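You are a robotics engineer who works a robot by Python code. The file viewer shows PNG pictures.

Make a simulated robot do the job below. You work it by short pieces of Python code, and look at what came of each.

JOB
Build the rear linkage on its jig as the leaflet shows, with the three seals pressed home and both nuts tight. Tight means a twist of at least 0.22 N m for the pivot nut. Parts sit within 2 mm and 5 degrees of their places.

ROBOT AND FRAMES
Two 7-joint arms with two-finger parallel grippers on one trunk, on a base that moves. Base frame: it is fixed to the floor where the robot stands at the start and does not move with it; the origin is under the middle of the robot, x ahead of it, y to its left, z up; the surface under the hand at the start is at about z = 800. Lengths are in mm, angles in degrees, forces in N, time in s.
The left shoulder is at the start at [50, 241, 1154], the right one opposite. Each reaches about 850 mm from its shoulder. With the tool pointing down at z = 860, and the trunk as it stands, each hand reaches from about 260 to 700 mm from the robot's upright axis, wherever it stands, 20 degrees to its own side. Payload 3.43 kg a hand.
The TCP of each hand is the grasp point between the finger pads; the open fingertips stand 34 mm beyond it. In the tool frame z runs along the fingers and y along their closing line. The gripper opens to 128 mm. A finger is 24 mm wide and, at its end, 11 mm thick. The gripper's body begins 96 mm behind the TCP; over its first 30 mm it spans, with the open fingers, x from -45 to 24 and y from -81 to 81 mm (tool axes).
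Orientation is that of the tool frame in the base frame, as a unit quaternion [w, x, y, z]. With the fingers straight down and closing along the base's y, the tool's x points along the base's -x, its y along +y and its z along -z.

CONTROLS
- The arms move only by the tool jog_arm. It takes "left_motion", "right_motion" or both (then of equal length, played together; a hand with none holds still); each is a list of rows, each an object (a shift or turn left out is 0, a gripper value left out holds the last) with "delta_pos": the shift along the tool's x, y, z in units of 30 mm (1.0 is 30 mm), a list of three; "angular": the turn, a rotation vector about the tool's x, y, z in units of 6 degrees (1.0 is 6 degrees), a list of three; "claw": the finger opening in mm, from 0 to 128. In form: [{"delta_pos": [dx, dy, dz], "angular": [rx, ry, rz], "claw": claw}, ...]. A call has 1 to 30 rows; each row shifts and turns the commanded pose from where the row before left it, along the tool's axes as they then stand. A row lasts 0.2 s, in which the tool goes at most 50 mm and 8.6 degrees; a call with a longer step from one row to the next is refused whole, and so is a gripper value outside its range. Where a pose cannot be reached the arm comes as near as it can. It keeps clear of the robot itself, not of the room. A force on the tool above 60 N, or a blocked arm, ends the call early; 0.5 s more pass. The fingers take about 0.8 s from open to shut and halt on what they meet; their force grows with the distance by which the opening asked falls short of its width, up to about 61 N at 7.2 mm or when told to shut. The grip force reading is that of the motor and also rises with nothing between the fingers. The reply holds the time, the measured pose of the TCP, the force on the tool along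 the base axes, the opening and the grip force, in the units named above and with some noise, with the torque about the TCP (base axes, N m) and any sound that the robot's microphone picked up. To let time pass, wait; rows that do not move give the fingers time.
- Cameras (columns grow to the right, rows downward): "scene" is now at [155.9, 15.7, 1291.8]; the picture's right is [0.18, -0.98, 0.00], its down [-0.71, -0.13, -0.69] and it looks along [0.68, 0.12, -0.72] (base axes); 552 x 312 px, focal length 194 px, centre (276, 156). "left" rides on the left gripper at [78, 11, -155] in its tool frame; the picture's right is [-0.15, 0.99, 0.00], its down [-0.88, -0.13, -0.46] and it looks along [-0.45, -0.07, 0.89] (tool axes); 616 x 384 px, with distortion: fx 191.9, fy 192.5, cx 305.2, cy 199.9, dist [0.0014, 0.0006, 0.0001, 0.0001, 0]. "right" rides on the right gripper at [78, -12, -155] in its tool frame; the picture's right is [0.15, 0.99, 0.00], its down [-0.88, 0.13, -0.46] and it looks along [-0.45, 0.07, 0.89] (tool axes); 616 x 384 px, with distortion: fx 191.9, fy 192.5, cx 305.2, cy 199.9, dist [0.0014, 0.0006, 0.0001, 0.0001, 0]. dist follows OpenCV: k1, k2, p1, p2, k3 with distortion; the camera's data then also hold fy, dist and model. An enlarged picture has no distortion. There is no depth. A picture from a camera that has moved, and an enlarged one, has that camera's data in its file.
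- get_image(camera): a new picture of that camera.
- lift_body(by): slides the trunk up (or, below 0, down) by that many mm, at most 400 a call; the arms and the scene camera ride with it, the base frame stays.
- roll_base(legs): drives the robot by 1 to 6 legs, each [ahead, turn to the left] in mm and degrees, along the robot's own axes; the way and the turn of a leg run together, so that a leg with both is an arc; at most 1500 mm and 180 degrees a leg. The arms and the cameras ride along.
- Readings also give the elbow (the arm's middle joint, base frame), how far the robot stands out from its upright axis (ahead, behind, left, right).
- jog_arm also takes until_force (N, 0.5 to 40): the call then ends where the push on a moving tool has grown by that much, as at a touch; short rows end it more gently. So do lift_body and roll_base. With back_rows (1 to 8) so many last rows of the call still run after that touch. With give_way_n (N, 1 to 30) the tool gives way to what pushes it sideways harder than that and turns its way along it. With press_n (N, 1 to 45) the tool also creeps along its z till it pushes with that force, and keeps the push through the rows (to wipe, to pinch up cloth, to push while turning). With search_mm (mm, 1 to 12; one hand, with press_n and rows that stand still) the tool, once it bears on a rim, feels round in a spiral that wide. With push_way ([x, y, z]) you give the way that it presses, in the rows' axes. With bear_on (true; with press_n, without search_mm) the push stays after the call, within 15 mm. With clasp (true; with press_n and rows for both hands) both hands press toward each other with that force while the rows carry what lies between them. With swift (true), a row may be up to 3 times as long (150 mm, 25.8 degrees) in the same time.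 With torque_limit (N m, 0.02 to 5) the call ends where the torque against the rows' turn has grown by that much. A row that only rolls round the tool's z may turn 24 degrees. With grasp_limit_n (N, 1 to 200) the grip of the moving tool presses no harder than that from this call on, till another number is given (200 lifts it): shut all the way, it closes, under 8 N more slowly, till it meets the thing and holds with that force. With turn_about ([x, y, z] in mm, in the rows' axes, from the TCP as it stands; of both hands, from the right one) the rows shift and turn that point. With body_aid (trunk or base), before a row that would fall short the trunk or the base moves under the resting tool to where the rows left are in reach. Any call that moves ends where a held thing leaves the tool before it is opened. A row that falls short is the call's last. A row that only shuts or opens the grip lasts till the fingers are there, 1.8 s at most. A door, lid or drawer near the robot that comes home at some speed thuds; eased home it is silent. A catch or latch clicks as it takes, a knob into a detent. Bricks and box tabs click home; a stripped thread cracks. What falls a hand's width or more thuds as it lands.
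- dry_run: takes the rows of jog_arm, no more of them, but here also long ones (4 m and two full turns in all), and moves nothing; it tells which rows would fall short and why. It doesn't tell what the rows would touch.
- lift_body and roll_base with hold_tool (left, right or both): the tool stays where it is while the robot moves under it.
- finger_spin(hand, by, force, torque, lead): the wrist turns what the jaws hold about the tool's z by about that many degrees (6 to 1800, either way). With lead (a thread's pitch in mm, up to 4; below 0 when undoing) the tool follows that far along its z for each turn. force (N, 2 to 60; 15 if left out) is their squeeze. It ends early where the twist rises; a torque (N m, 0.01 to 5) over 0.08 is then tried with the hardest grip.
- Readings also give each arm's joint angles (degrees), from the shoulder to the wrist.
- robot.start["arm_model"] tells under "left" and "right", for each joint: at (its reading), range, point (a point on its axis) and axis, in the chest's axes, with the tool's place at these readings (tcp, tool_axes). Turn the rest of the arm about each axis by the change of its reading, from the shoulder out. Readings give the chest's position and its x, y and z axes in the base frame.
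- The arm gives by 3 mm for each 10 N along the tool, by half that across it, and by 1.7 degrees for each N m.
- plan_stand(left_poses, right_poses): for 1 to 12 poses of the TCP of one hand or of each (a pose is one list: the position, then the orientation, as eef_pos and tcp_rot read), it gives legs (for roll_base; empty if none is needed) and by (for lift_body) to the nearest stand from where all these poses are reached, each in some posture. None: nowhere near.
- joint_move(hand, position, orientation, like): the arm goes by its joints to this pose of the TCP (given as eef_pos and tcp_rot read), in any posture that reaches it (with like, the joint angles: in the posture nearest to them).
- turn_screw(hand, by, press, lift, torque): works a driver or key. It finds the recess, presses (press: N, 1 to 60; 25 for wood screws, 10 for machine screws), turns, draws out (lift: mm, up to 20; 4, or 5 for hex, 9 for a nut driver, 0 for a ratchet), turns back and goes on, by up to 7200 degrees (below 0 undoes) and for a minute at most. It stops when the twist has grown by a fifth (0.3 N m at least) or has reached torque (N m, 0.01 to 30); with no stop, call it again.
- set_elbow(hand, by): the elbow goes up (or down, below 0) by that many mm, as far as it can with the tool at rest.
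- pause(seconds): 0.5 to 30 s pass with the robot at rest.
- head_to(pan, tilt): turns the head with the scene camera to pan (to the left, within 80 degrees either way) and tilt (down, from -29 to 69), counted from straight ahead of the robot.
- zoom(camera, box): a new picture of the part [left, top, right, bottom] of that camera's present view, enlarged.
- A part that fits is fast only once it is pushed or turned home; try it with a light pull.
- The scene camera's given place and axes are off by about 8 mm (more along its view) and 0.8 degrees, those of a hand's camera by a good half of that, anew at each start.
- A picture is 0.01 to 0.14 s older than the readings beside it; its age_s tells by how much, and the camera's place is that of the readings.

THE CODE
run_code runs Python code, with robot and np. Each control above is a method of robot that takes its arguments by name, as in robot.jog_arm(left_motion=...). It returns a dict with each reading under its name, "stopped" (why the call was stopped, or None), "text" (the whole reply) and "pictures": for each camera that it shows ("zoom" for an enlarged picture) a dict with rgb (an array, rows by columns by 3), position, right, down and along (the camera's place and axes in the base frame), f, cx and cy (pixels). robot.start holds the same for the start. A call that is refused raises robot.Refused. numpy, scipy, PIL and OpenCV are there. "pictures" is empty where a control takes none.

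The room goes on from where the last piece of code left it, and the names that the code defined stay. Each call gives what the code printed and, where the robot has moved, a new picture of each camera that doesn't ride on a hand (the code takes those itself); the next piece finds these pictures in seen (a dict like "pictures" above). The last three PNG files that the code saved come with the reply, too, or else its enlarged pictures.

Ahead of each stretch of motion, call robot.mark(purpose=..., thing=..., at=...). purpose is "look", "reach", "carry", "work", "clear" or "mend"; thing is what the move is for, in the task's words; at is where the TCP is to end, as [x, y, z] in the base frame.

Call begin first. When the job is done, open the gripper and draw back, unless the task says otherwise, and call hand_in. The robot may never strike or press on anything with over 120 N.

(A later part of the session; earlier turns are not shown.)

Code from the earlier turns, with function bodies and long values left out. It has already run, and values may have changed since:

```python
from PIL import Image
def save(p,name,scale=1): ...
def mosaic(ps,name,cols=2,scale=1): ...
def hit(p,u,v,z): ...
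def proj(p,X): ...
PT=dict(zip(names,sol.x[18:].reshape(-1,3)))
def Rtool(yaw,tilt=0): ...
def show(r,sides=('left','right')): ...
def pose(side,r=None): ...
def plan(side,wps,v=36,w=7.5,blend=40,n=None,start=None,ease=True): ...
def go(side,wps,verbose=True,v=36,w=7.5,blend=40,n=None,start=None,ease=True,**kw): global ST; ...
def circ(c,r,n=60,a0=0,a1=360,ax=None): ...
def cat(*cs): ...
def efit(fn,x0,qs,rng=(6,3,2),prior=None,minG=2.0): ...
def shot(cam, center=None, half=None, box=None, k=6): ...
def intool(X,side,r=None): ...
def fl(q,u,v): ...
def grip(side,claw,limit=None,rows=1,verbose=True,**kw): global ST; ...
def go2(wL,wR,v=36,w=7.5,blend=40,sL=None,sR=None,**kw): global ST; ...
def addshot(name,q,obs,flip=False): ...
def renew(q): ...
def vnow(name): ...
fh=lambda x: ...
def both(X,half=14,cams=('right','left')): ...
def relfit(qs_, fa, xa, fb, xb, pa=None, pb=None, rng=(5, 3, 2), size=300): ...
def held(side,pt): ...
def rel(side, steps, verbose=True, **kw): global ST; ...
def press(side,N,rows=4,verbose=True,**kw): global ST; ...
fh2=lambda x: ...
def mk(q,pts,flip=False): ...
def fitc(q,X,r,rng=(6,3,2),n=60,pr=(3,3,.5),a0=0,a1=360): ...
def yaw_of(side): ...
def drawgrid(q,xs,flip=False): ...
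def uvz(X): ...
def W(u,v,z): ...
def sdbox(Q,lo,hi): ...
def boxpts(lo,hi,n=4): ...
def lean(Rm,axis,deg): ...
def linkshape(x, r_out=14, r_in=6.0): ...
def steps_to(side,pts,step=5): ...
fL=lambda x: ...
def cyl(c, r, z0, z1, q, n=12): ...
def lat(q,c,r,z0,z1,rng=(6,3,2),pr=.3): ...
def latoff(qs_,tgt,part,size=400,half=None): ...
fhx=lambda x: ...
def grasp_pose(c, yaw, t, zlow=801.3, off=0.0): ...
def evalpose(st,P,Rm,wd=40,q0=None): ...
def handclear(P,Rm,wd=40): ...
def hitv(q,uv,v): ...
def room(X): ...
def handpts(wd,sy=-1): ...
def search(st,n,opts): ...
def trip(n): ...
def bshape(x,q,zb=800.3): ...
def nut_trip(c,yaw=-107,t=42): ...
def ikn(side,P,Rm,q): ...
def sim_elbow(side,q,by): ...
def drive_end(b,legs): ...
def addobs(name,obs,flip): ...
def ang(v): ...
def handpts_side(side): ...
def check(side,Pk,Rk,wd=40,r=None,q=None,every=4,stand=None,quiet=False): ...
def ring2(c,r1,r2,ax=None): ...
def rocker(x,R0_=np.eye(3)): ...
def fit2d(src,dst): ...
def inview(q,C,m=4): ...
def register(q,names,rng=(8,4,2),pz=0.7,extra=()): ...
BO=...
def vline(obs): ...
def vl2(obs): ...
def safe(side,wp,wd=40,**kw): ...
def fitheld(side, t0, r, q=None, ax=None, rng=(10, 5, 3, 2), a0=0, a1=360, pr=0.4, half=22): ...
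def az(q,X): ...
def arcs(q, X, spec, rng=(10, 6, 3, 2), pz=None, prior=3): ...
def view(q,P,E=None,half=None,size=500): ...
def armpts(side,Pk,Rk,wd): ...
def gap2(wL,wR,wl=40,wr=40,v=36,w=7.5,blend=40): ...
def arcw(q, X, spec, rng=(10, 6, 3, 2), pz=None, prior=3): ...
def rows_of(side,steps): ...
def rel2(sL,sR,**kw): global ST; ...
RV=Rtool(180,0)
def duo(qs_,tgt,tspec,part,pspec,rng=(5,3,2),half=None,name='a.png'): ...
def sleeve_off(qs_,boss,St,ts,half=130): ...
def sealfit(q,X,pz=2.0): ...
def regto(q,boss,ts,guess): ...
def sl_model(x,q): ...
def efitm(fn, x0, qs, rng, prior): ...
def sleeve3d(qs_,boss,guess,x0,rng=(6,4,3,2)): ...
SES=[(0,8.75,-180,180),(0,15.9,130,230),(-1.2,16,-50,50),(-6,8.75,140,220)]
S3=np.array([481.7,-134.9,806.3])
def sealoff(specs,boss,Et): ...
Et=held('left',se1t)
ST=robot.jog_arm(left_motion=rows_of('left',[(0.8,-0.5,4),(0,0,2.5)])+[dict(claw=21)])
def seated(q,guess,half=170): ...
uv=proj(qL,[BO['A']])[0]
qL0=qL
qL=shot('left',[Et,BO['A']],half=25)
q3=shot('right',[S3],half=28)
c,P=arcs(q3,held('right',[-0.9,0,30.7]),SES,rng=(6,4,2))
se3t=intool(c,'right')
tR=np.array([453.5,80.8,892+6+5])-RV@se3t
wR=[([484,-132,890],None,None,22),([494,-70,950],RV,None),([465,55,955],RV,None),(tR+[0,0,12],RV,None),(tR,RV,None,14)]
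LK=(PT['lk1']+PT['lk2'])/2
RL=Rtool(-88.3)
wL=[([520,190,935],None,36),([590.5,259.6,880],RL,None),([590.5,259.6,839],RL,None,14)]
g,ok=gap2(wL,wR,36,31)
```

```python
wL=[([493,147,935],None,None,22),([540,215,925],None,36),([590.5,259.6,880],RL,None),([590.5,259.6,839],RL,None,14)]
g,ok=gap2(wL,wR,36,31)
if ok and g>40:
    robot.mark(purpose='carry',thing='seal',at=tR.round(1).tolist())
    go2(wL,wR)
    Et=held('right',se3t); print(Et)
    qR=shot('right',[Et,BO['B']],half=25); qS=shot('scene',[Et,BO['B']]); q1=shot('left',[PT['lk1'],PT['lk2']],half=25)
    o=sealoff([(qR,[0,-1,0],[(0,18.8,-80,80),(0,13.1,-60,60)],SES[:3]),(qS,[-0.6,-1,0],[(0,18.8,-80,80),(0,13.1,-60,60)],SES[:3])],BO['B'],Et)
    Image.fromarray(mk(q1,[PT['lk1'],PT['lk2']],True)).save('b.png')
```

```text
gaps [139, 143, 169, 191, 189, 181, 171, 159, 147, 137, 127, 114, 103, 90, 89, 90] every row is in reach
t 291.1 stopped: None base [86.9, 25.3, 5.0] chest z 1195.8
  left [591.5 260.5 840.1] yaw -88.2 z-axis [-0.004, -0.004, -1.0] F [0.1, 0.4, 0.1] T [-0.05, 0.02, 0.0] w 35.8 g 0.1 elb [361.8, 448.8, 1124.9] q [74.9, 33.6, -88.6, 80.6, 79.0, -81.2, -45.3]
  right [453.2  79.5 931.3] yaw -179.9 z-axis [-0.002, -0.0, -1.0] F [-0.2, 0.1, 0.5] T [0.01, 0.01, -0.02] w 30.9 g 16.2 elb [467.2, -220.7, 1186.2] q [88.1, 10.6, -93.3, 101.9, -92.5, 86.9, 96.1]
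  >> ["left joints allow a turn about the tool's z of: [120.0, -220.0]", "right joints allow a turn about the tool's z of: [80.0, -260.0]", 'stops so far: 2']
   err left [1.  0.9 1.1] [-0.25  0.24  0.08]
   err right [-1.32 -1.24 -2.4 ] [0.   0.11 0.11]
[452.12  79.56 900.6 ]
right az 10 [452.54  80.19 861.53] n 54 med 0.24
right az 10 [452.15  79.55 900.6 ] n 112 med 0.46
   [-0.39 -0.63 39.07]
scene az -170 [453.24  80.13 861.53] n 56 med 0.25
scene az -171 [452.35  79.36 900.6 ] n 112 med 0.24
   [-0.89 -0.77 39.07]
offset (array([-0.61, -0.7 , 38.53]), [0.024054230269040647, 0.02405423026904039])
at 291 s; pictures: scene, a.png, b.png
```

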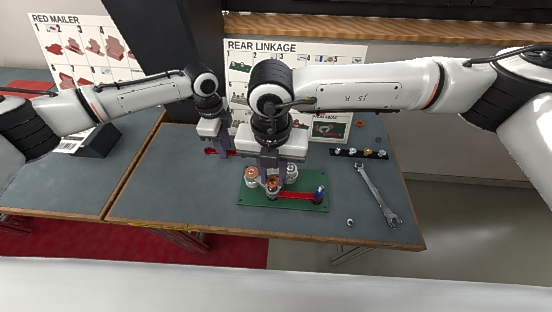

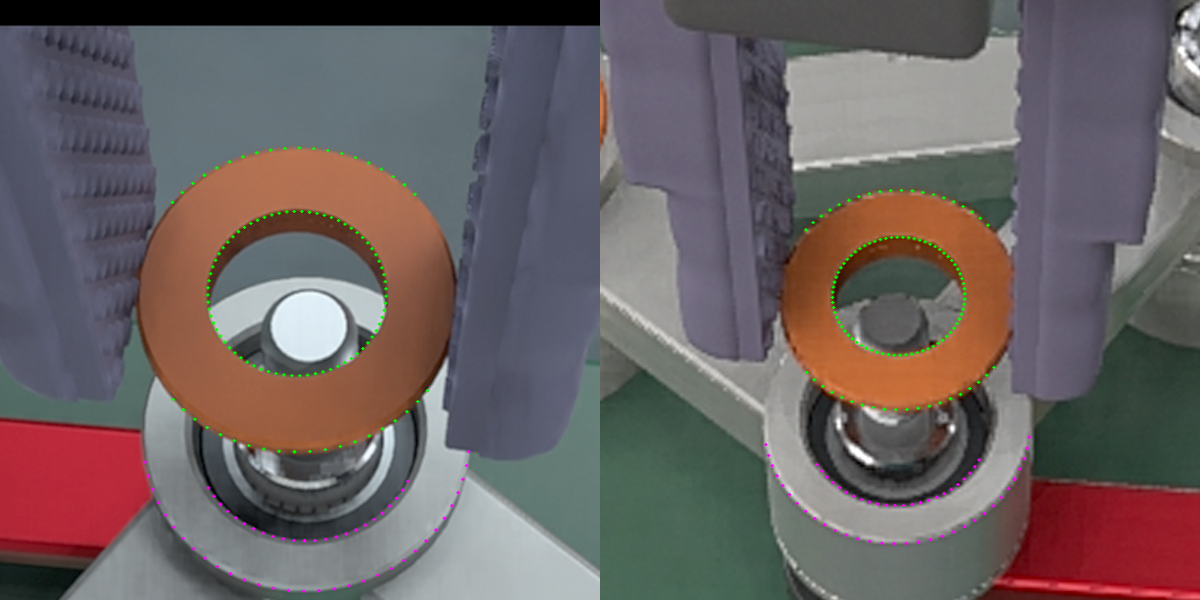

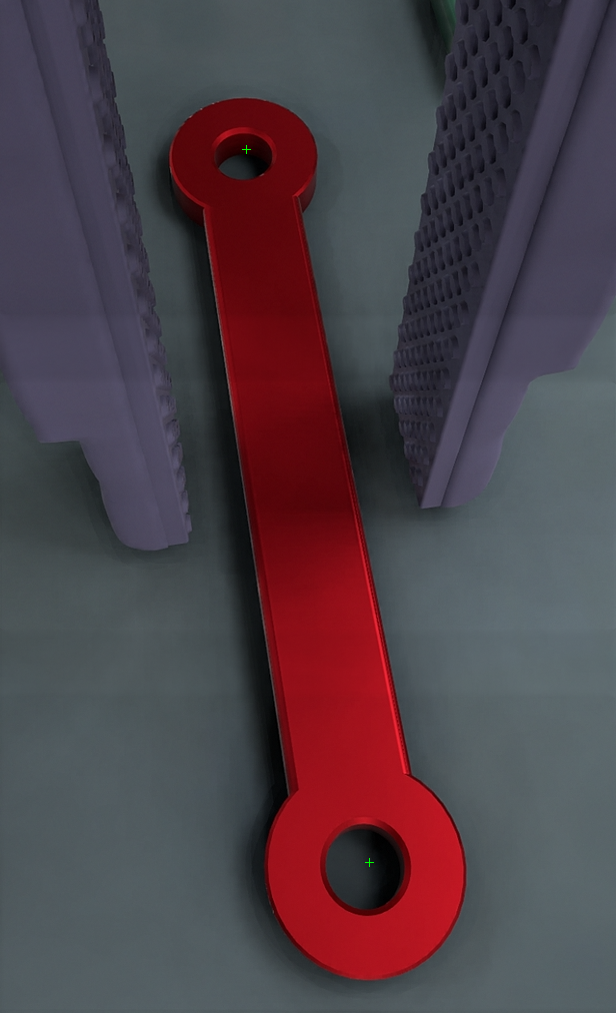

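```python
rel2([(0,0,-1.5),(0,0,-1.5)],[(0.5,0.8,-3),(0,0,-5),(0,0,-5),(0,0,-5),(0,0,-5),(0,0,-3),(0,0,-2.3)],until_force=5)
Et=held('right',se3t); qR=shot('right',[Et,BO['B']],half=25); qS=shot('scene',[Et,BO['B']])
SEB=[(0,8.75,-110,110),(0,15.9,130,230),(-1.2,16,-50,50)]
o=sealoff([(qR,[-0.8,-1,0],[(0,18.8,-60,60)],SEB),(qS,[-0.6,-1,0],[(0,18.8,-70,70)],SEB)],BO['B'],Et)
```

```text
t 292.8 stopped: None base [86.9, 25.3, 5.0] chest z 1195.8
  left [590.  259.4 836.5] yaw -88.2 z-axis [-0.004, -0.004, -1.0] F [-0.3, 0.5, -0.1] T [-0.01, -0.02, 0.04] w 35.8 g 0.0 elb [363.4, 447.5, 1126.0] q [74.6, 33.5, -88.7, 80.5, 78.8, -80.9, -45.3]
  right [454.1  82.2 903.6] yaw -179.9 z-axis [-0.002, -0.0, -1.0] F [0.6, -0.5, 0.4] T [-0.02, 0.0, -0.02] w 30.9 g 16.0 elb [467.5, -220.8, 1170.0] q [85.5, 10.0, -95.6, 100.6, -95.5, 84.5, 95.8]
  >> ["left joints allow a turn about the tool's z of: [120.0, -220.0]", "right joints allow a turn about the tool's z of: [80.0, -260.0]", 'stops so far: 2']
   moved [('left', array([-1.5, -1.1, -3.6])), ('right', array([  0.9,   2.7, -27.7]))]
right az 12 [452.08  79.84 861.53] n 24 med 0.31
right az 10 [453.15  82.23 872.9 ] n 84 med 0.27
   [ 1.07  2.4  11.37]
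scene az -170 [453.06  80.09 861.53] n 28 med 0.12
scene az -170 [453.65  81.68 872.9 ] n 84 med 0.19
   [ 0.59  1.59 11.37]
offset (array([ 0.85,  1.99, 10.71]), [0.35673417638984345, 0.3567341763898442])
at 293 s; pictures: scene, a.png
```

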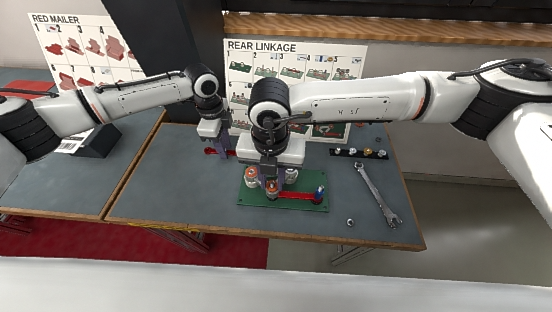

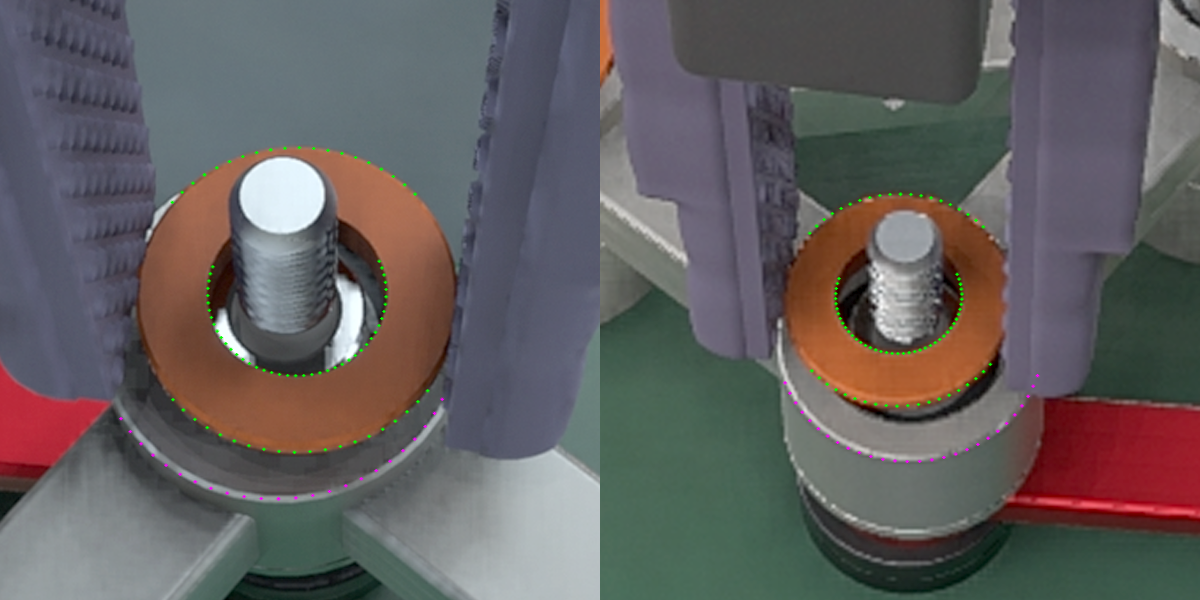

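```python
rel('right',[(-0.7,-1.6,-0.8)])
Et=held('right',se3t); qR=shot('right',[Et,BO['B']],half=25); qS=shot('scene',[Et,BO['B']])
o=sealoff([(qR,[-0.8,-1,0],[(0,18.8,-60,60)],SEB),(qS,[-0.6,-1,0],[(0,18.8,-70,50)],SEB)],BO['B'],Et)
```

```text
t 293.3 stopped: None base [86.9, 25.3, 5.0] chest z 1195.8
  right [454.2  80.1 902.9] yaw -179.9 z-axis [0.0, 0.0, -1.0] F [-0.3, 0.4, 0.2] T [-0.01, -0.03, 0.0] w 30.9 g 16.2 elb [463.5, -220.0, 1168.7] q [85.4, 10.4, -95.7, 101.1, -95.6, 84.4, 95.9]
  >> ["right joints allow a turn about the tool's z of: [80.0, -260.0]", 'stops so far: 2']
   moved [ 0.1 -2.1 -0.7]
right az 10 [452.81  79.33 861.53] n 24 med 0.63
right az 10 [453.27  80.19 872.2 ] n 82 med 0.27
   [ 0.46  0.86 10.67]
scene az -170 [453.21  79.97 861.53] n 24 med 0.02
scene az -170 [453.13  79.86 872.2 ] n 83 med 0.10
   [-0.08 -0.11 10.67]
offset (array([0.21, 0.38, 9.92]), [0.42910964885736214, 0.42910964885736214])
at 293 s; pictures: scene, a.png
```

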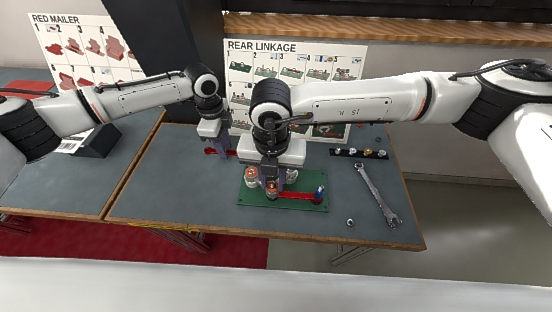

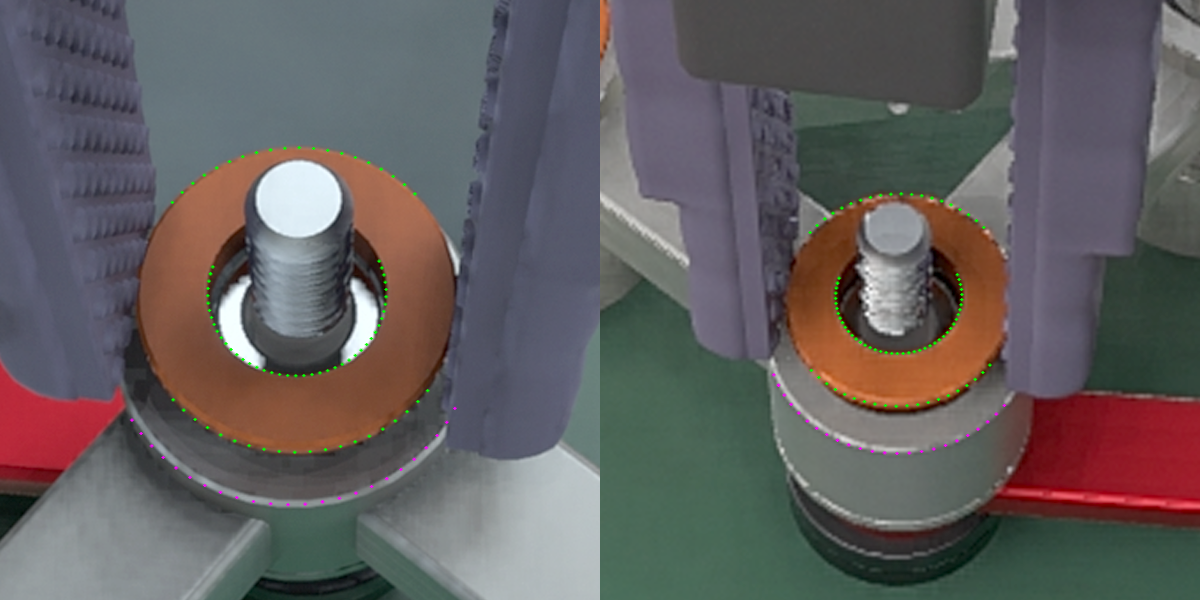

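```python
rel('right',[(0,0,-1),(0,0,-1.2),(0,0,-1.2),(0,0,-1.2),(0,0,-1.2),(0,0,-1.2),(0,0,-1.2)],until_force=5)
Et=held('right',se3t); qR=shot('right',[Et,BO['B']],half=25); qS=shot('scene',[Et,BO['B']])
o=sealoff([(qR,[-0.8,-1,0],[(0,18.8,-55,45)],SEB),(qS,[-0.6,-1,0],[(0,18.8,-70,50)],SEB)],BO['B'],Et)
```

```text
t 295.4 stopped: stopped in row 7 (right hand): the force on the tool changed by as much as was asked; the commanded pose now lies on the row's line, as far along as the tool got base [86.9, 25.3, 5.0] chest z 1195.8
  right [454.3  79.6 896.7] yaw -179.9 z-axis [0.0, 0.0, -1.0] F [-0.1, -0.8, 0.6] T [-0.02, -0.03, -0.03] w 30.9 g 16.2 elb [463.5, -217.1, 1165.2] q [84.9, 10.3, -96.2, 100.9, -96.2, 84.0, 95.9]
  >> ["right joints allow a turn about the tool's z of: [80.0, -260.0]", 'stops so far: 2', "stopped in row 7 (right hand): the force on the tool changed by as much as was asked; the commanded pose now lies on the row's line, as far along as the tool got"]
   moved [ 0.1 -0.5 -6.2]
right az 10 [453.52  79.92 861.53] n 19 med 0.09
right az 10 [453.38  79.52 866.  ] n 79 med 0.41
   [-0.14 -0.4   4.47]
scene az -171 [452.64  80.04 861.53] n 23 med 0.13
scene az -171 [452.66  79.51 866.  ] n 78 med 0.29
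   [ 0.02 -0.53  4.47]
offset (array([-0.06, -0.47,  4.62]), [0.0777834079277927, 0.0777834079277928])
at 295 s; pictures: scene, a.png
```

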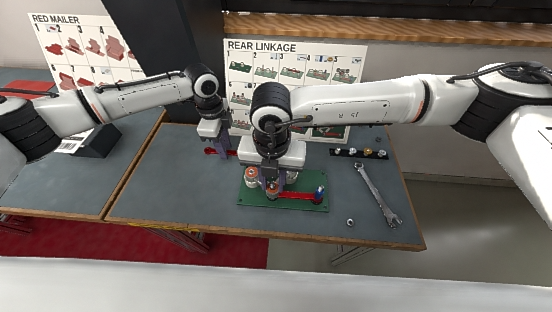

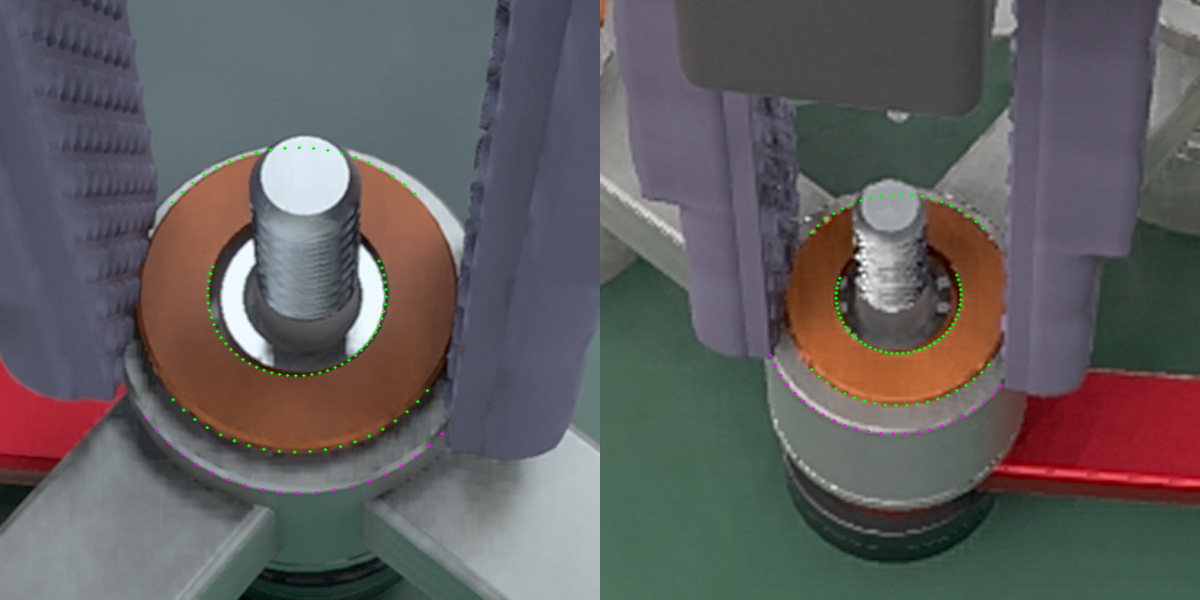

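```python
robot.mark(purpose='work',thing='seal',at=[453.5,80,898])
ST=robot.jog_arm(left_motion=[dict(claw=0)],right_motion=[dict(claw=37)],grasp_limit_n=30)
ST=robot.jog_arm(right_motion=rows_of('right',[(-0.8,0.4,4),(0,0,2.5)])+[dict(claw=21)]); show(ST)
qR=shot('right',[Et,BO['B']],half=25); qS=shot('scene',[Et,BO['B']])
c,P=arcs(qR,[453.4,79.9,866.0],SEB,rng=(8,5,3,2)); t=intool(c,'right'); print(t)
im0=view(qR,P,None,170,500)
if np.abs(t[:2]).max()<1.5:
    press('right',40,rows=8)
    qR=shot('right',[Et,BO['B']],half=25); qS=shot('scene',[Et,BO['B']])
mosaic([im0,view(qR,[BO['B']],None,170,500),view(qS,[BO['B']],None,80,500)],'a.png',3)
```

```text
t 298.5 stopped: None base [86.9, 25.3, 5.0] chest z 1195.8
  left [589.9 259.3 836.5] yaw -88.2 z-axis [-0.004, -0.004, -1.0] F [-0.1, 0.3, 0.3] T [0.02, 0.0, 0.0] w 17.3 g 28.7 elb [363.4, 447.5, 1126.0] q [74.6, 33.5, -88.7, 80.5, 78.8, -80.9, -45.3]
  right [452.5  81.  903.4] yaw -179.9 z-axis [0.0, 0.0, -1.0] F [0.1, 0.2, 0.6] T [0.03, 0.03, 0.01] w 21.9 g 0.1 elb [466.7, -218.3, 1171.0] q [85.5, 10.4, -95.7, 101.3, -95.7, 84.5, 96.1]
  >> ["right joints allow a turn about the tool's z of: [80.0, -260.0]", 'stops so far: 2']
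right az 11 [452.15  80.74 866.  ] n 72 med 0.49
[-0.35  0.26 37.4 ]
t 300.3 stopped: None base [87.0, 25.4, 5.0] chest z 1195.5
  right [452.8  80.1 898.8] yaw -179.9 z-axis [0.014, 0.006, -1.0] F [-3.0, -5.1, 37.3] T [-0.2, 0.04, 0.0] w 22.9 g 10.8 elb [466.2, -221.0, 1166.6] q [84.9, 10.3, -96.1, 101.4, -96.9, 84.0, 96.5]
  >> ["right joints allow a turn about the tool's z of: [90.0, -260.0]", 'heard: snap', 'stops so far: 2']
   moved [ 0.3 -0.9 -4.6]
at 300 s; pictures: scene, a.png
```

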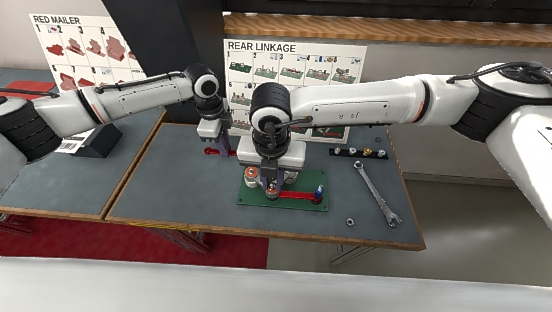

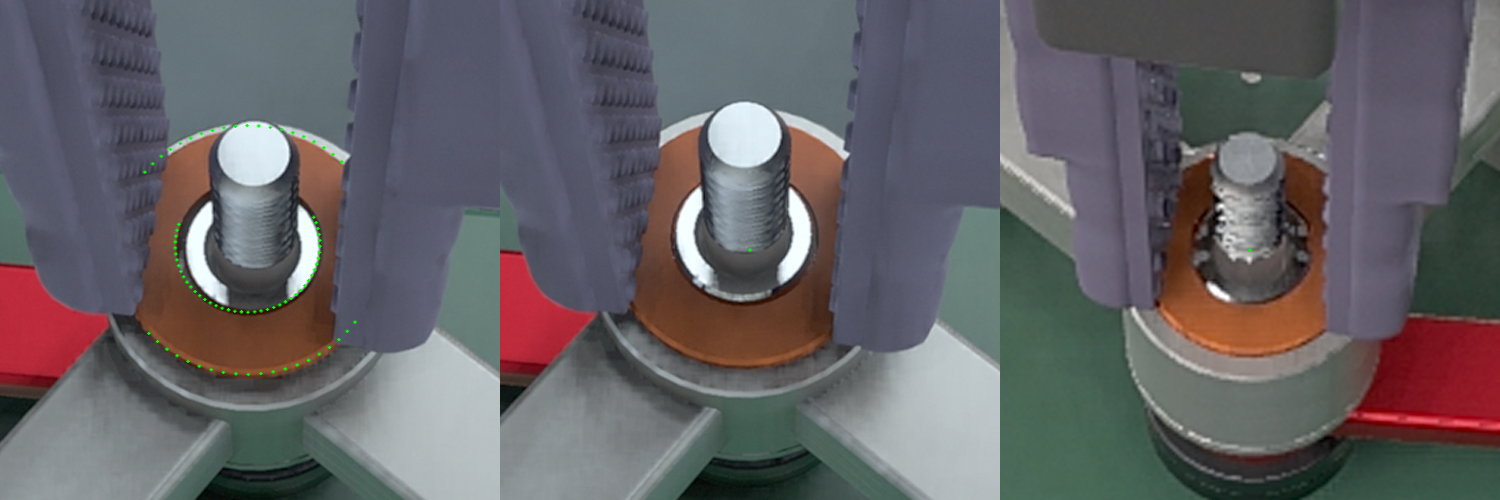

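```python
S2=np.array([792.4,-203.5,806.3])
P0,R0=pose('right'); st=(P0-[0,0,19],R0)
def checkw(side,wp,wd,start=None):
    rows,Pk,Rk=plan(side,wp,start=start); check(side,Pk,Rk,wd=wd,quiet=True); print('  dry:',robot.dry_run(**{side+'_motion':rows[:30]})['text'],len(rows)); return rows,Pk,Rk
for yaw,t in [(200,20),(200,25),(215,20),(215,25),(215,30),(230,25),(230,30)]:
    G,Rm=grasp_pose(S2,yaw,t,802,0); print(yaw,t,G)
    wp=[([454,80,945],None,46,25),([560,-120,960],Rtool(yaw,t/2),None),(G+[-40,-20,55],Rm,None),(G+[0,0,25],Rm,None),(G,Rm,None,14)]
    checkw('right',wp,46,st)
q=shot('scene',[S2,PT['nut1'],PT['gold2']],half=15); save(q,'a.png',2)
```

```text
200 20 [ 791.72 -203.75  837.92]
  near: {('fing', 'leaf'): (21.7, 14), ('body', 'leaf'): (0.2, 19), ('cam', 'leaf'): (16.7, 17), ('fing', 'bench'): (5.6, 19)} q [ 77.  29. -91.  45. -94.  57.   2.]
  dry: every row is in reach 20
200 25 [ 788.78 -204.82  837.72]
  near: {('fing', 'leaf'): (21.8, 14), ('body', 'leaf'): (8.0, 19), ('cam', 'leaf'): (20.8, 19), ('fing', 'bench'): (5.5, 19)} q [ 76.  34. -92.  55. -97.  50.   7.]
  dry: every row is in reach 20
215 20 [ 791.8  -203.92  837.92]
  near: {('fing', 'leaf'): (20.5, 14), ('cam', 'leaf'): (7.3, 17), ('fing', 'bench'): (5.6, 19), ('body', 'leaf'): (14.2, 19)} q [ 76.  28. -88.  39. -87.  59. -22.]
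  dry: every row is in reach 20
215 25 [ 789.24 -205.71  837.72]
  near: {('fing', 'leaf'): (21.0, 14), ('fing', 'bench'): (5.5, 19), ('body', 'leaf'): (24.2, 19), ('cam', 'leaf'): (17.8, 19)} q [ 74.  33. -88.  48. -87.  52. -19.]
  dry: every row is in reach 20
215 30 [ 786.7  -207.49  837.24]
  near: {('fing', 'leaf'): (21.7, 14), ('fing', 'bench'): (5.3, 19)} q [ 73.  38. -89.  54. -87.  46. -18.]
  dry: every row is in reach 20
230 25 [ 789.92 -206.45  837.72]
  near: {('fing', 'leaf'): (25.7, 15), ('fing', 'bench'): (5.5, 20), ('cam', 'leaf'): (21.6, 20)} q [ 74.  29. -84.  35. -78.  59. -46.]
  dry: every row is in reach 21
230 30 [ 787.93 -208.83  837.24]
  near: {('fing', 'leaf'): (26.8, 15), ('fing', 'bench'): (5.3, 20)} q [ 72.  33. -83.  41. -75.  54. -47.]
  dry: every row is in reach 21
at 300 s; pictures: scene, a.png
```

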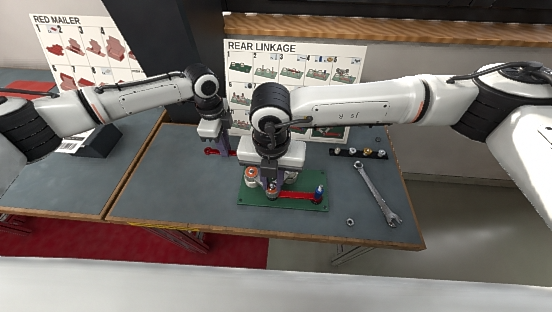

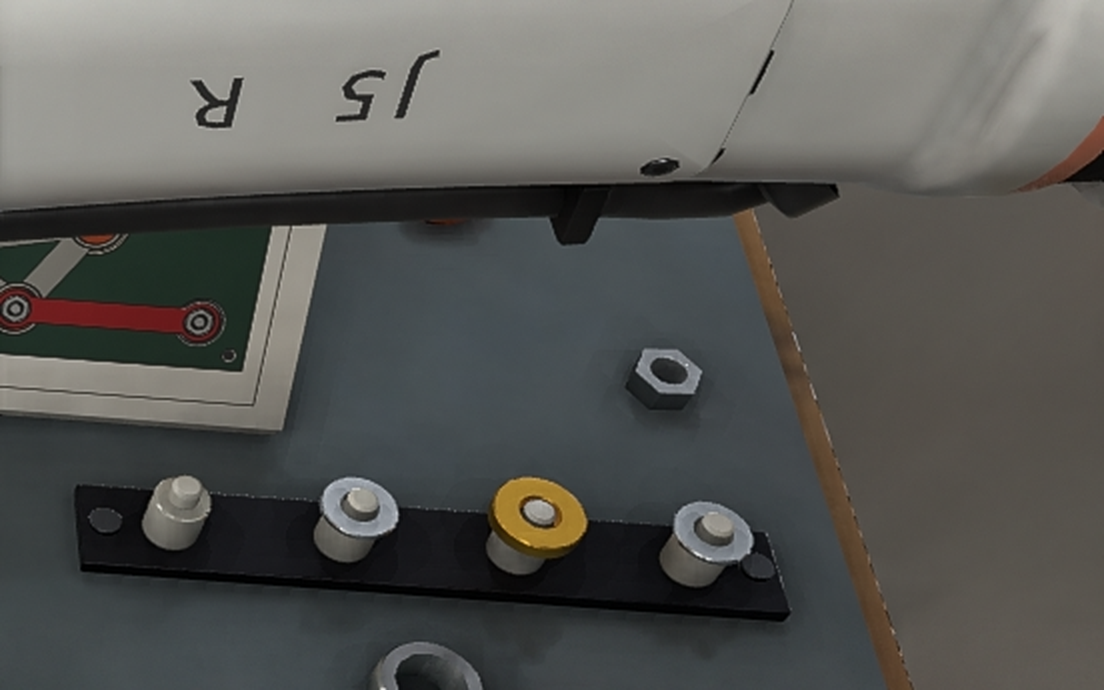

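```python
G,RS=grasp_pose(S2,220,28,809,2); print(G)
wp=[([454,80,945],None,46,25),([560,-140,962],Rtool(215,14),None),([715,-232,915],RS,None),(G+[-4,-3,28],RS,None),(G,RS,None,14)]
rows,Pk,Rk=checkw('right',wp,46,st); print(np.round(Pk))
```

```text
[ 786.49 -208.46  844.47]
  near: {('fing', 'bench'): (12.3, 19)} q [ 74.  36. -88.  50. -83.  51. -27.]
  dry: every row is in reach 20
[[ 453.   80.  892.]
 [ 453.   80.  917.]
 [ 458.   72.  940.]
 [ 472.   42.  948.]
 [ 488.   10.  950.]
 [ 503.  -22.  953.]
 [ 519.  -54.  955.]
 [ 534.  -86.  958.]
 [ 550. -117.  960.]
 [ 573. -145.  957.]
 [ 601. -164.  950.]
 [ 631. -182.  941.]
 [ 660. -199.  932.]
 [ 690. -217.  923.]
 [ 721. -226.  910.]
 [ 751. -221.  892.]
 [ 779. -212.  872.]
 [ 784. -210.  859.]
 [ 786. -209.  849.]
 [ 786. -208.  844.]]
at 300 s; pictures: scene
```

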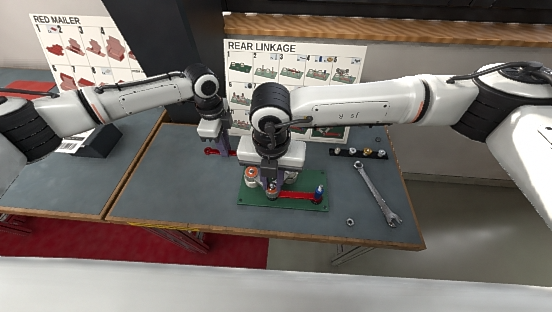

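```python
wp[0]=([454,80,947],None,None,25); wp[1]=([560,-140,962],Rtool(215,14),46)
robot.mark(purpose='reach',thing='seal',at=G.round(1).tolist())
go('right',wp,start=st)
q3=shot('right',[S2],half=28); qS=shot('scene',[S2],half=20)
c3,P3=arcs(q3,S2,[(0,8.75,-180,180),(0,15.9,-180,180)],rng=(20,10,5,2),pz=2); 
P,Rm=pose('right'); cor=P+Rm@np.array([-11.6,0,34]); print('corner',cor,'seal-corner',c3-cor,'in tool',intool(c3,'right'))
mosaic([view(q3,P3,None,200,600),qS],'a.png')
qA=shot('scene',[BO['A'],BO['B'],BO['C']]); save(qA,'b.png',2)
```

```text
t 304.7 stopped: None base [86.9, 25.3, 5.0] chest z 1199.2
  right [ 786.6 -210.3  843.2] yaw -140.1 z-axis [0.347, 0.296, -0.89] F [-0.7, -0.3, 0.6] T [0.01, -0.03, 0.01] w 45.8 g 0.1 elb [419.5, -351.7, 1122.6] q [72.6, 35.7, -84.4, 49.0, -85.2, 52.6, -26.9]
  >> ["right joints allow a turn about the tool's z of: [200.0, -140.0]", 'stops so far: 2']
   err [ 0.11 -1.84 -1.27] [-0.38  0.79 -0.02]
right az 173 [ 792.39 -203.16  806.59] n 144 med 0.22
corner [ 790.49 -206.86  807.65] seal-corner [ 1.9   3.7  -1.06] in tool [-8.68 -1.61 36.7 ]
at 305 s; pictures: scene, a.png, b.png
```

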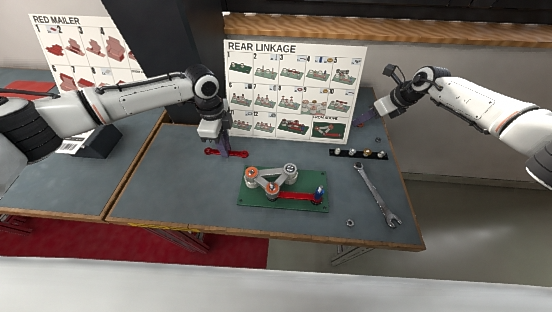

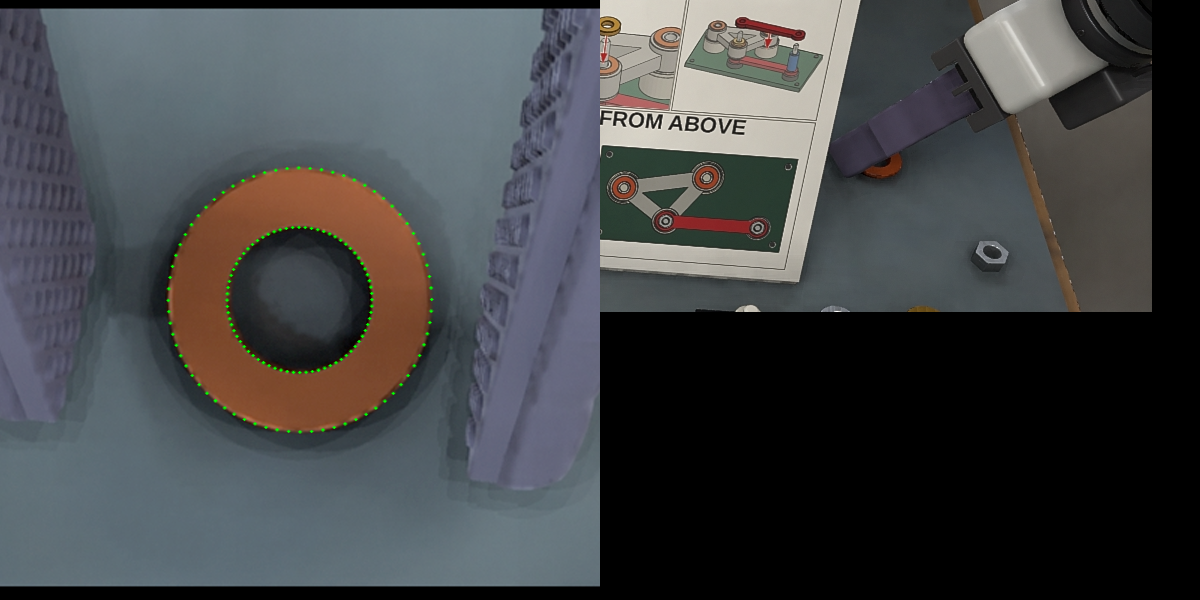

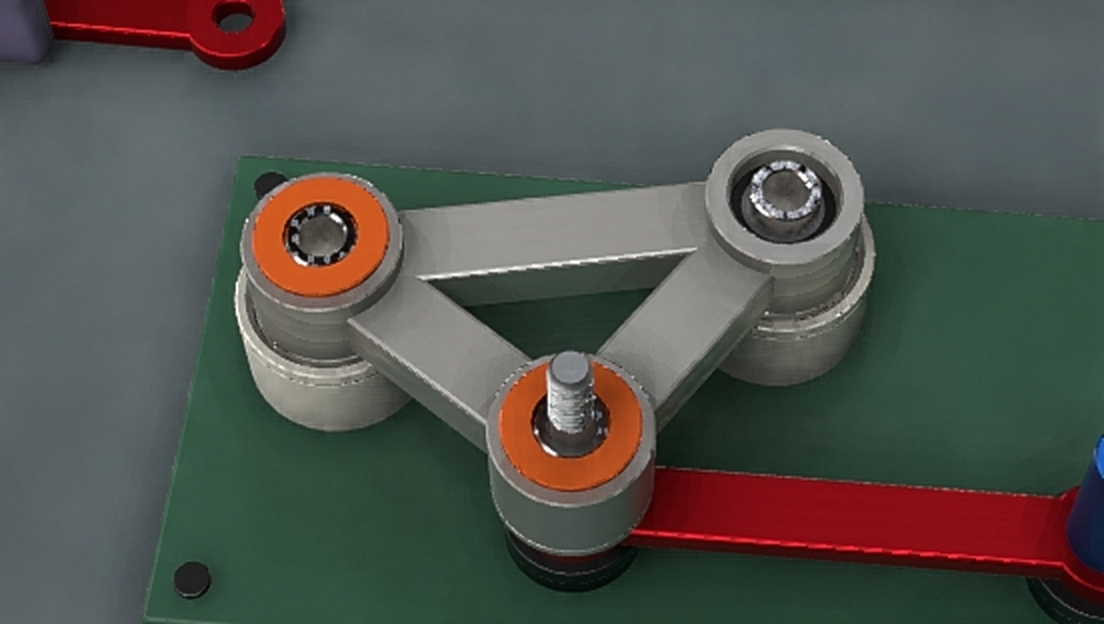

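```python
rel('right',[(0.3,1.5,-2.5),(0,0,-2.3),(0,0,-1.6)],until_force=4)
q3=shot('right',[S2],half=28)
c3,P3=arcs(q3,S2,[(0,8.75,-180,180),(0,15.9,-180,180)],rng=(20,10,5,2),pz=2); 
P,Rm=pose('right'); cor=P+Rm@np.array([-11.6,0,34]); print('corner',cor,'seal-corner',c3-cor,'in tool',intool(c3,'right'))
mosaic([view(q3,P3,None,200,600)],'a.png',1)
```

```text
t 305.8 stopped: None base [86.9, 25.3, 5.0] chest z 1199.2
  right [ 787.  -206.1  837.6] yaw -140.1 z-axis [0.348, 0.294, -0.89] F [0.0, 0.6, -0.8] T [0.02, 0.02, 0.01] w 45.8 g 0.0 elb [423.5, -351.7, 1122.0] q [72.1, 35.1, -84.5, 48.4, -85.3, 52.0, -27.0]
  >> ["right joints allow a turn about the tool's z of: [200.0, -140.0]", 'stops so far: 2']
   moved [ 0.4  4.2 -5.6]
right az 157 [ 792.67 -202.24  806.43] n 144 med 0.23
corner [ 790.92 -202.73  802.05] seal-corner [1.76 0.49 4.38] in tool [-8.12  0.74 30.86]
at 306 s; pictures: scene, a.png
```

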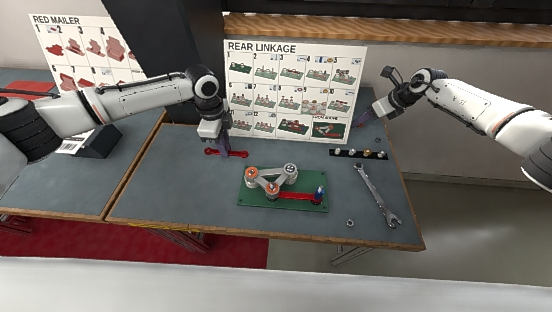

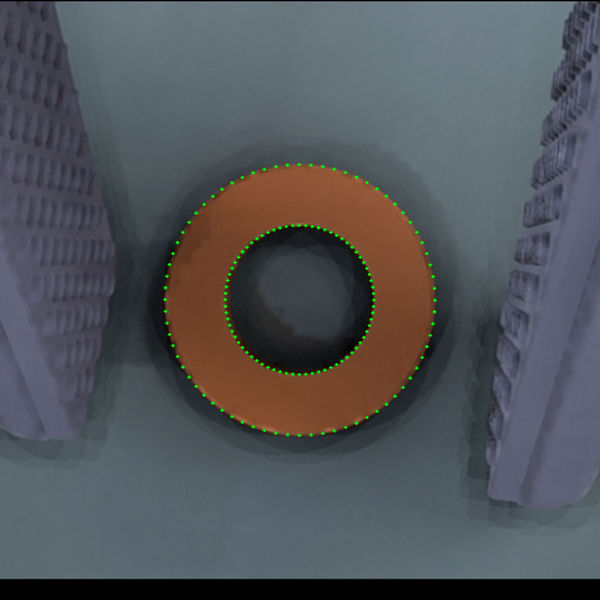

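```python
grip('right',0,18)
q3=shot('right',[S2],half=28)
c3,P3=arcs(q3,held('right',[-8.1,0,30.86]),[(0,8.75,-180,180)],rng=(6,4,2)); se2t=intool(c3,'right'); print(se2t)
Rg=pose('right')[1]; se2ax=Rg.T@np.array([0,0,1.]); print(se2ax, np.degrees(np.arcsin(se2ax[0])))
mosaic([view(q3,P3,None,200,600)],'a.png',1)
RS2=Rtool(205,27.1)
tR=np.array([520.6,38.8,875.5])-RS2@se2t; print(tR, RS2@se2ax)
wp=[([782,-210,865],None,None,18),([715,-228,905],None,None),([580,-100,945],RS2,None),(tR+[0,-6,30],RS2,None),(tR,RS2,None,14)]
rows,Pk,Rk=checkw('right',wp,31); print(np.round(Pk))
```

```text
t 307.3 stopped: None base [86.9, 25.3, 5.0] chest z 1199.2
  right [ 787.  -205.9  837.6] yaw -140.1 z-axis [0.347, 0.296, -0.89] F [1.0, 0.3, -0.1] T [0.01, 0.03, -0.04] w 30.8 g 15.7 elb [421.7, -347.1, 1122.6] q [72.1, 35.1, -84.5, 48.3, -85.3, 52.0, -27.1]
  >> ["right joints allow a turn about the tool's z of: [200.0, -140.0]", 'stops so far: 2']
right az 164 [ 792.16 -201.41  806.44] n 72 med 0.45
[-8.13 -0.01 30.84]
[ 0.46 -0.   -0.89] 27.14658382509032
[514.43  35.91 906.66] [-0.  0.  1.]
  near: {('fing', 'bench'): (13.7, 0)} q [  78.   27.  -95.  121. -131.   80.   77.]
  dry: every row is in reach 17
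[[ 785. -207.  846.]
 [ 781. -210.  862.]
 [ 755. -217.  881.]
 [ 726. -222.  898.]
 [ 697. -210.  910.]
 [ 672. -187.  918.]
 [ 647. -164.  925.]
 [ 623. -141.  932.]
 [ 599. -117.  939.]
 [ 578.  -91.  943.]
 [ 560.  -61.  942.]
 [ 545.  -30.  941.]
 [ 529.    0.  939.]
 [ 516.   28.  933.]
 [ 514.   33.  920.]
 [ 514.   35.  911.]
 [ 514.   36.  907.]]
at 307 s; pictures: scene, a.png
```

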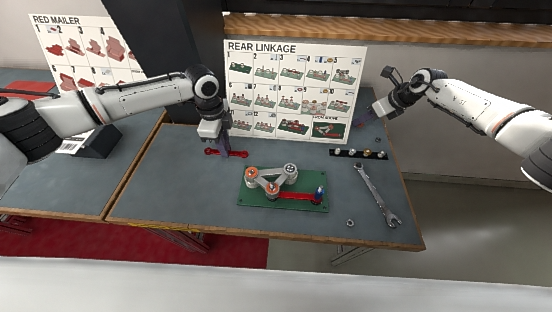

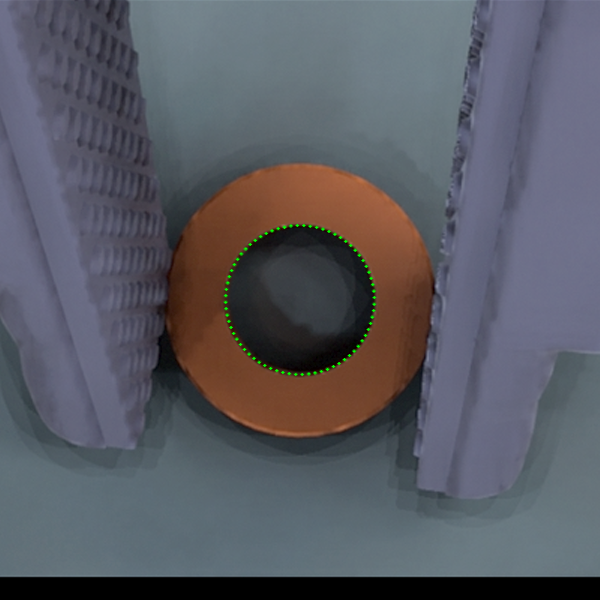

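```python
robot.mark(purpose='carry',thing='seal',at=tR.round(1).tolist())
go('right',wp)
Et=held('right',se2t); print(Et, pose('right')[1]@se2ax)
qR=shot('right',[Et,BO['C']],half=25); qS=shot('scene',[Et,BO['C']])
P=cat(ring2(Et,16,8.75))[0]; E=cat(circ(BO['C'],18.9),circ(BO['C']+[0,0,3],8.3),circ(BO['C']+[0,0,3],5.6))[0]
mosaic([view(qR,P,E,150,700),view(qS,P,E,100,700)],'a.png',2)
```

```text
t 311.1 stopped: None base [86.9, 25.3, 5.0] chest z 1192.0
  right [514.5  33.6 906.1] yaw -155.2 z-axis [0.414, 0.193, -0.89] F [-0.2, -0.5, -0.3] T [0.03, 0.01, -0.01] w 30.8 g 15.8 elb [446.5, -310.9, 1142.3] q [80.2, 27.3, -95.7, 120.8, -129.2, 79.1, 77.9]
  >> ["right joints allow a turn about the tool's z of: [130.0, -290.0]", 'stops so far: 2']
   err [ 0.07 -2.31 -0.56] [ 0.08 -0.02 -0.14]
[520.69  36.51 874.94] [-0.  0.  1.]
at 311 s; pictures: scene, a.png
```

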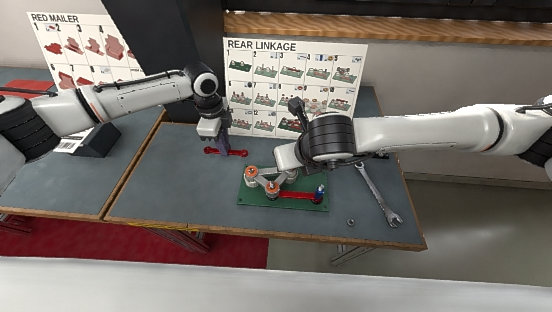

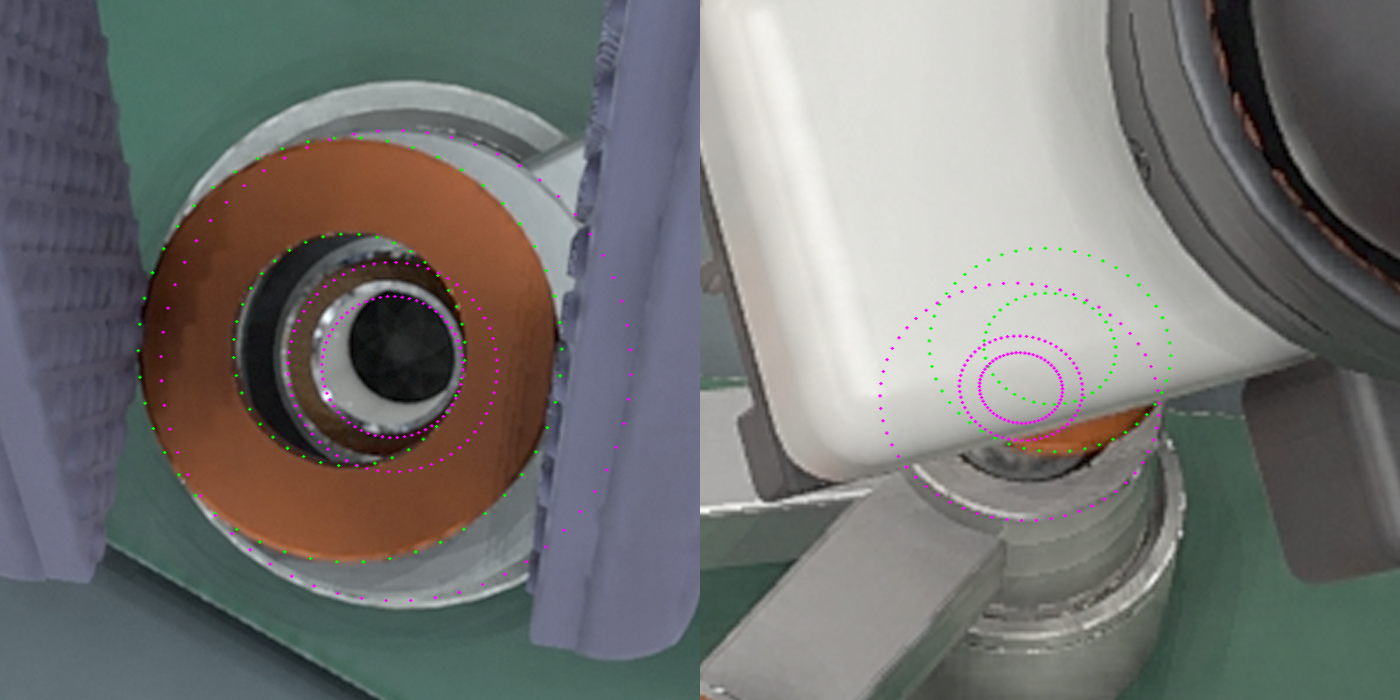

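```python
def topoff(q,guess,Et):
    a=efit(lambda x:cat(circ([x[0],x[1],864.5],x[2],50)),[guess[0],guess[1],5.9],[q],rng=(8,5,3,2),prior=[3,3,.3]); ia=efit.info
    b,Pb=arcw(q,Et,[(0,8.75,0,360)],rng=(4,2)); o=b[:2]-a[:2]; print('sleeve',a,ia,'off',o)
    mosaic([view(q,Pb,circ([a[0],a[1],864.5],a[2])[0],110,700)],'a.png',1); return o,a
o,a=topoff(qR,BO['C']+[-0.5,-0.6,0],Et)
```

```text
right [520.76  36.51 874.94] n 68 med 0.52
sleeve [520.67  38.76   5.75] n 48 med 0.41 off [ 0.1  -2.26]
at 311 s; pictures: a.png
```

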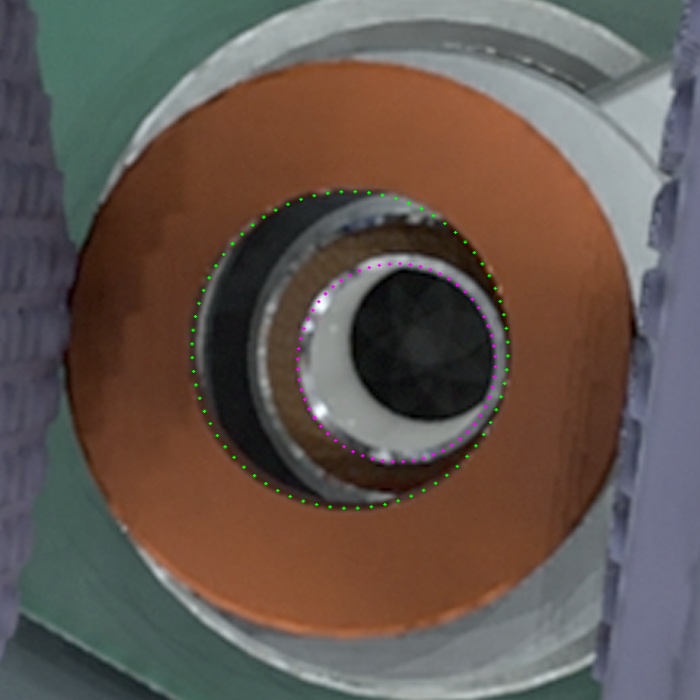

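```python
rel('right',[(-0.2,1.2,-1.8),(0,0,-1.8)],until_force=5)
Et=held('right',se2t); qR=shot('right',[Et,BO['C']],half=25)
o,a=topoff(qR,[520.4,39,0],Et); print(Et)
```

```text
t 311.8 stopped: None base [86.9, 25.3, 5.0] chest z 1192.1
  right [514.8  34.9 901.2] yaw -155.1 z-axis [0.413, 0.193, -0.89] F [0.2, 0.5, -0.6] T [-0.04, -0.02, 0.0] w 30.8 g 16.4 elb [440.4, -307.8, 1142.5] q [79.8, 27.1, -96.0, 120.5, -129.7, 78.8, 78.0]
  >> ["right joints allow a turn about the tool's z of: [130.0, -290.0]", 'stops so far: 2']
   moved [ 0.3  1.3 -4.9]
right [520.95  37.86 870.04] n 71 med 0.66
sleeve [520.45  38.86   6.01] n 50 med 0.07 off [ 0.51 -1.  ]
[520.98  37.81 870.04]
at 312 s; pictures: scene, a.png
```

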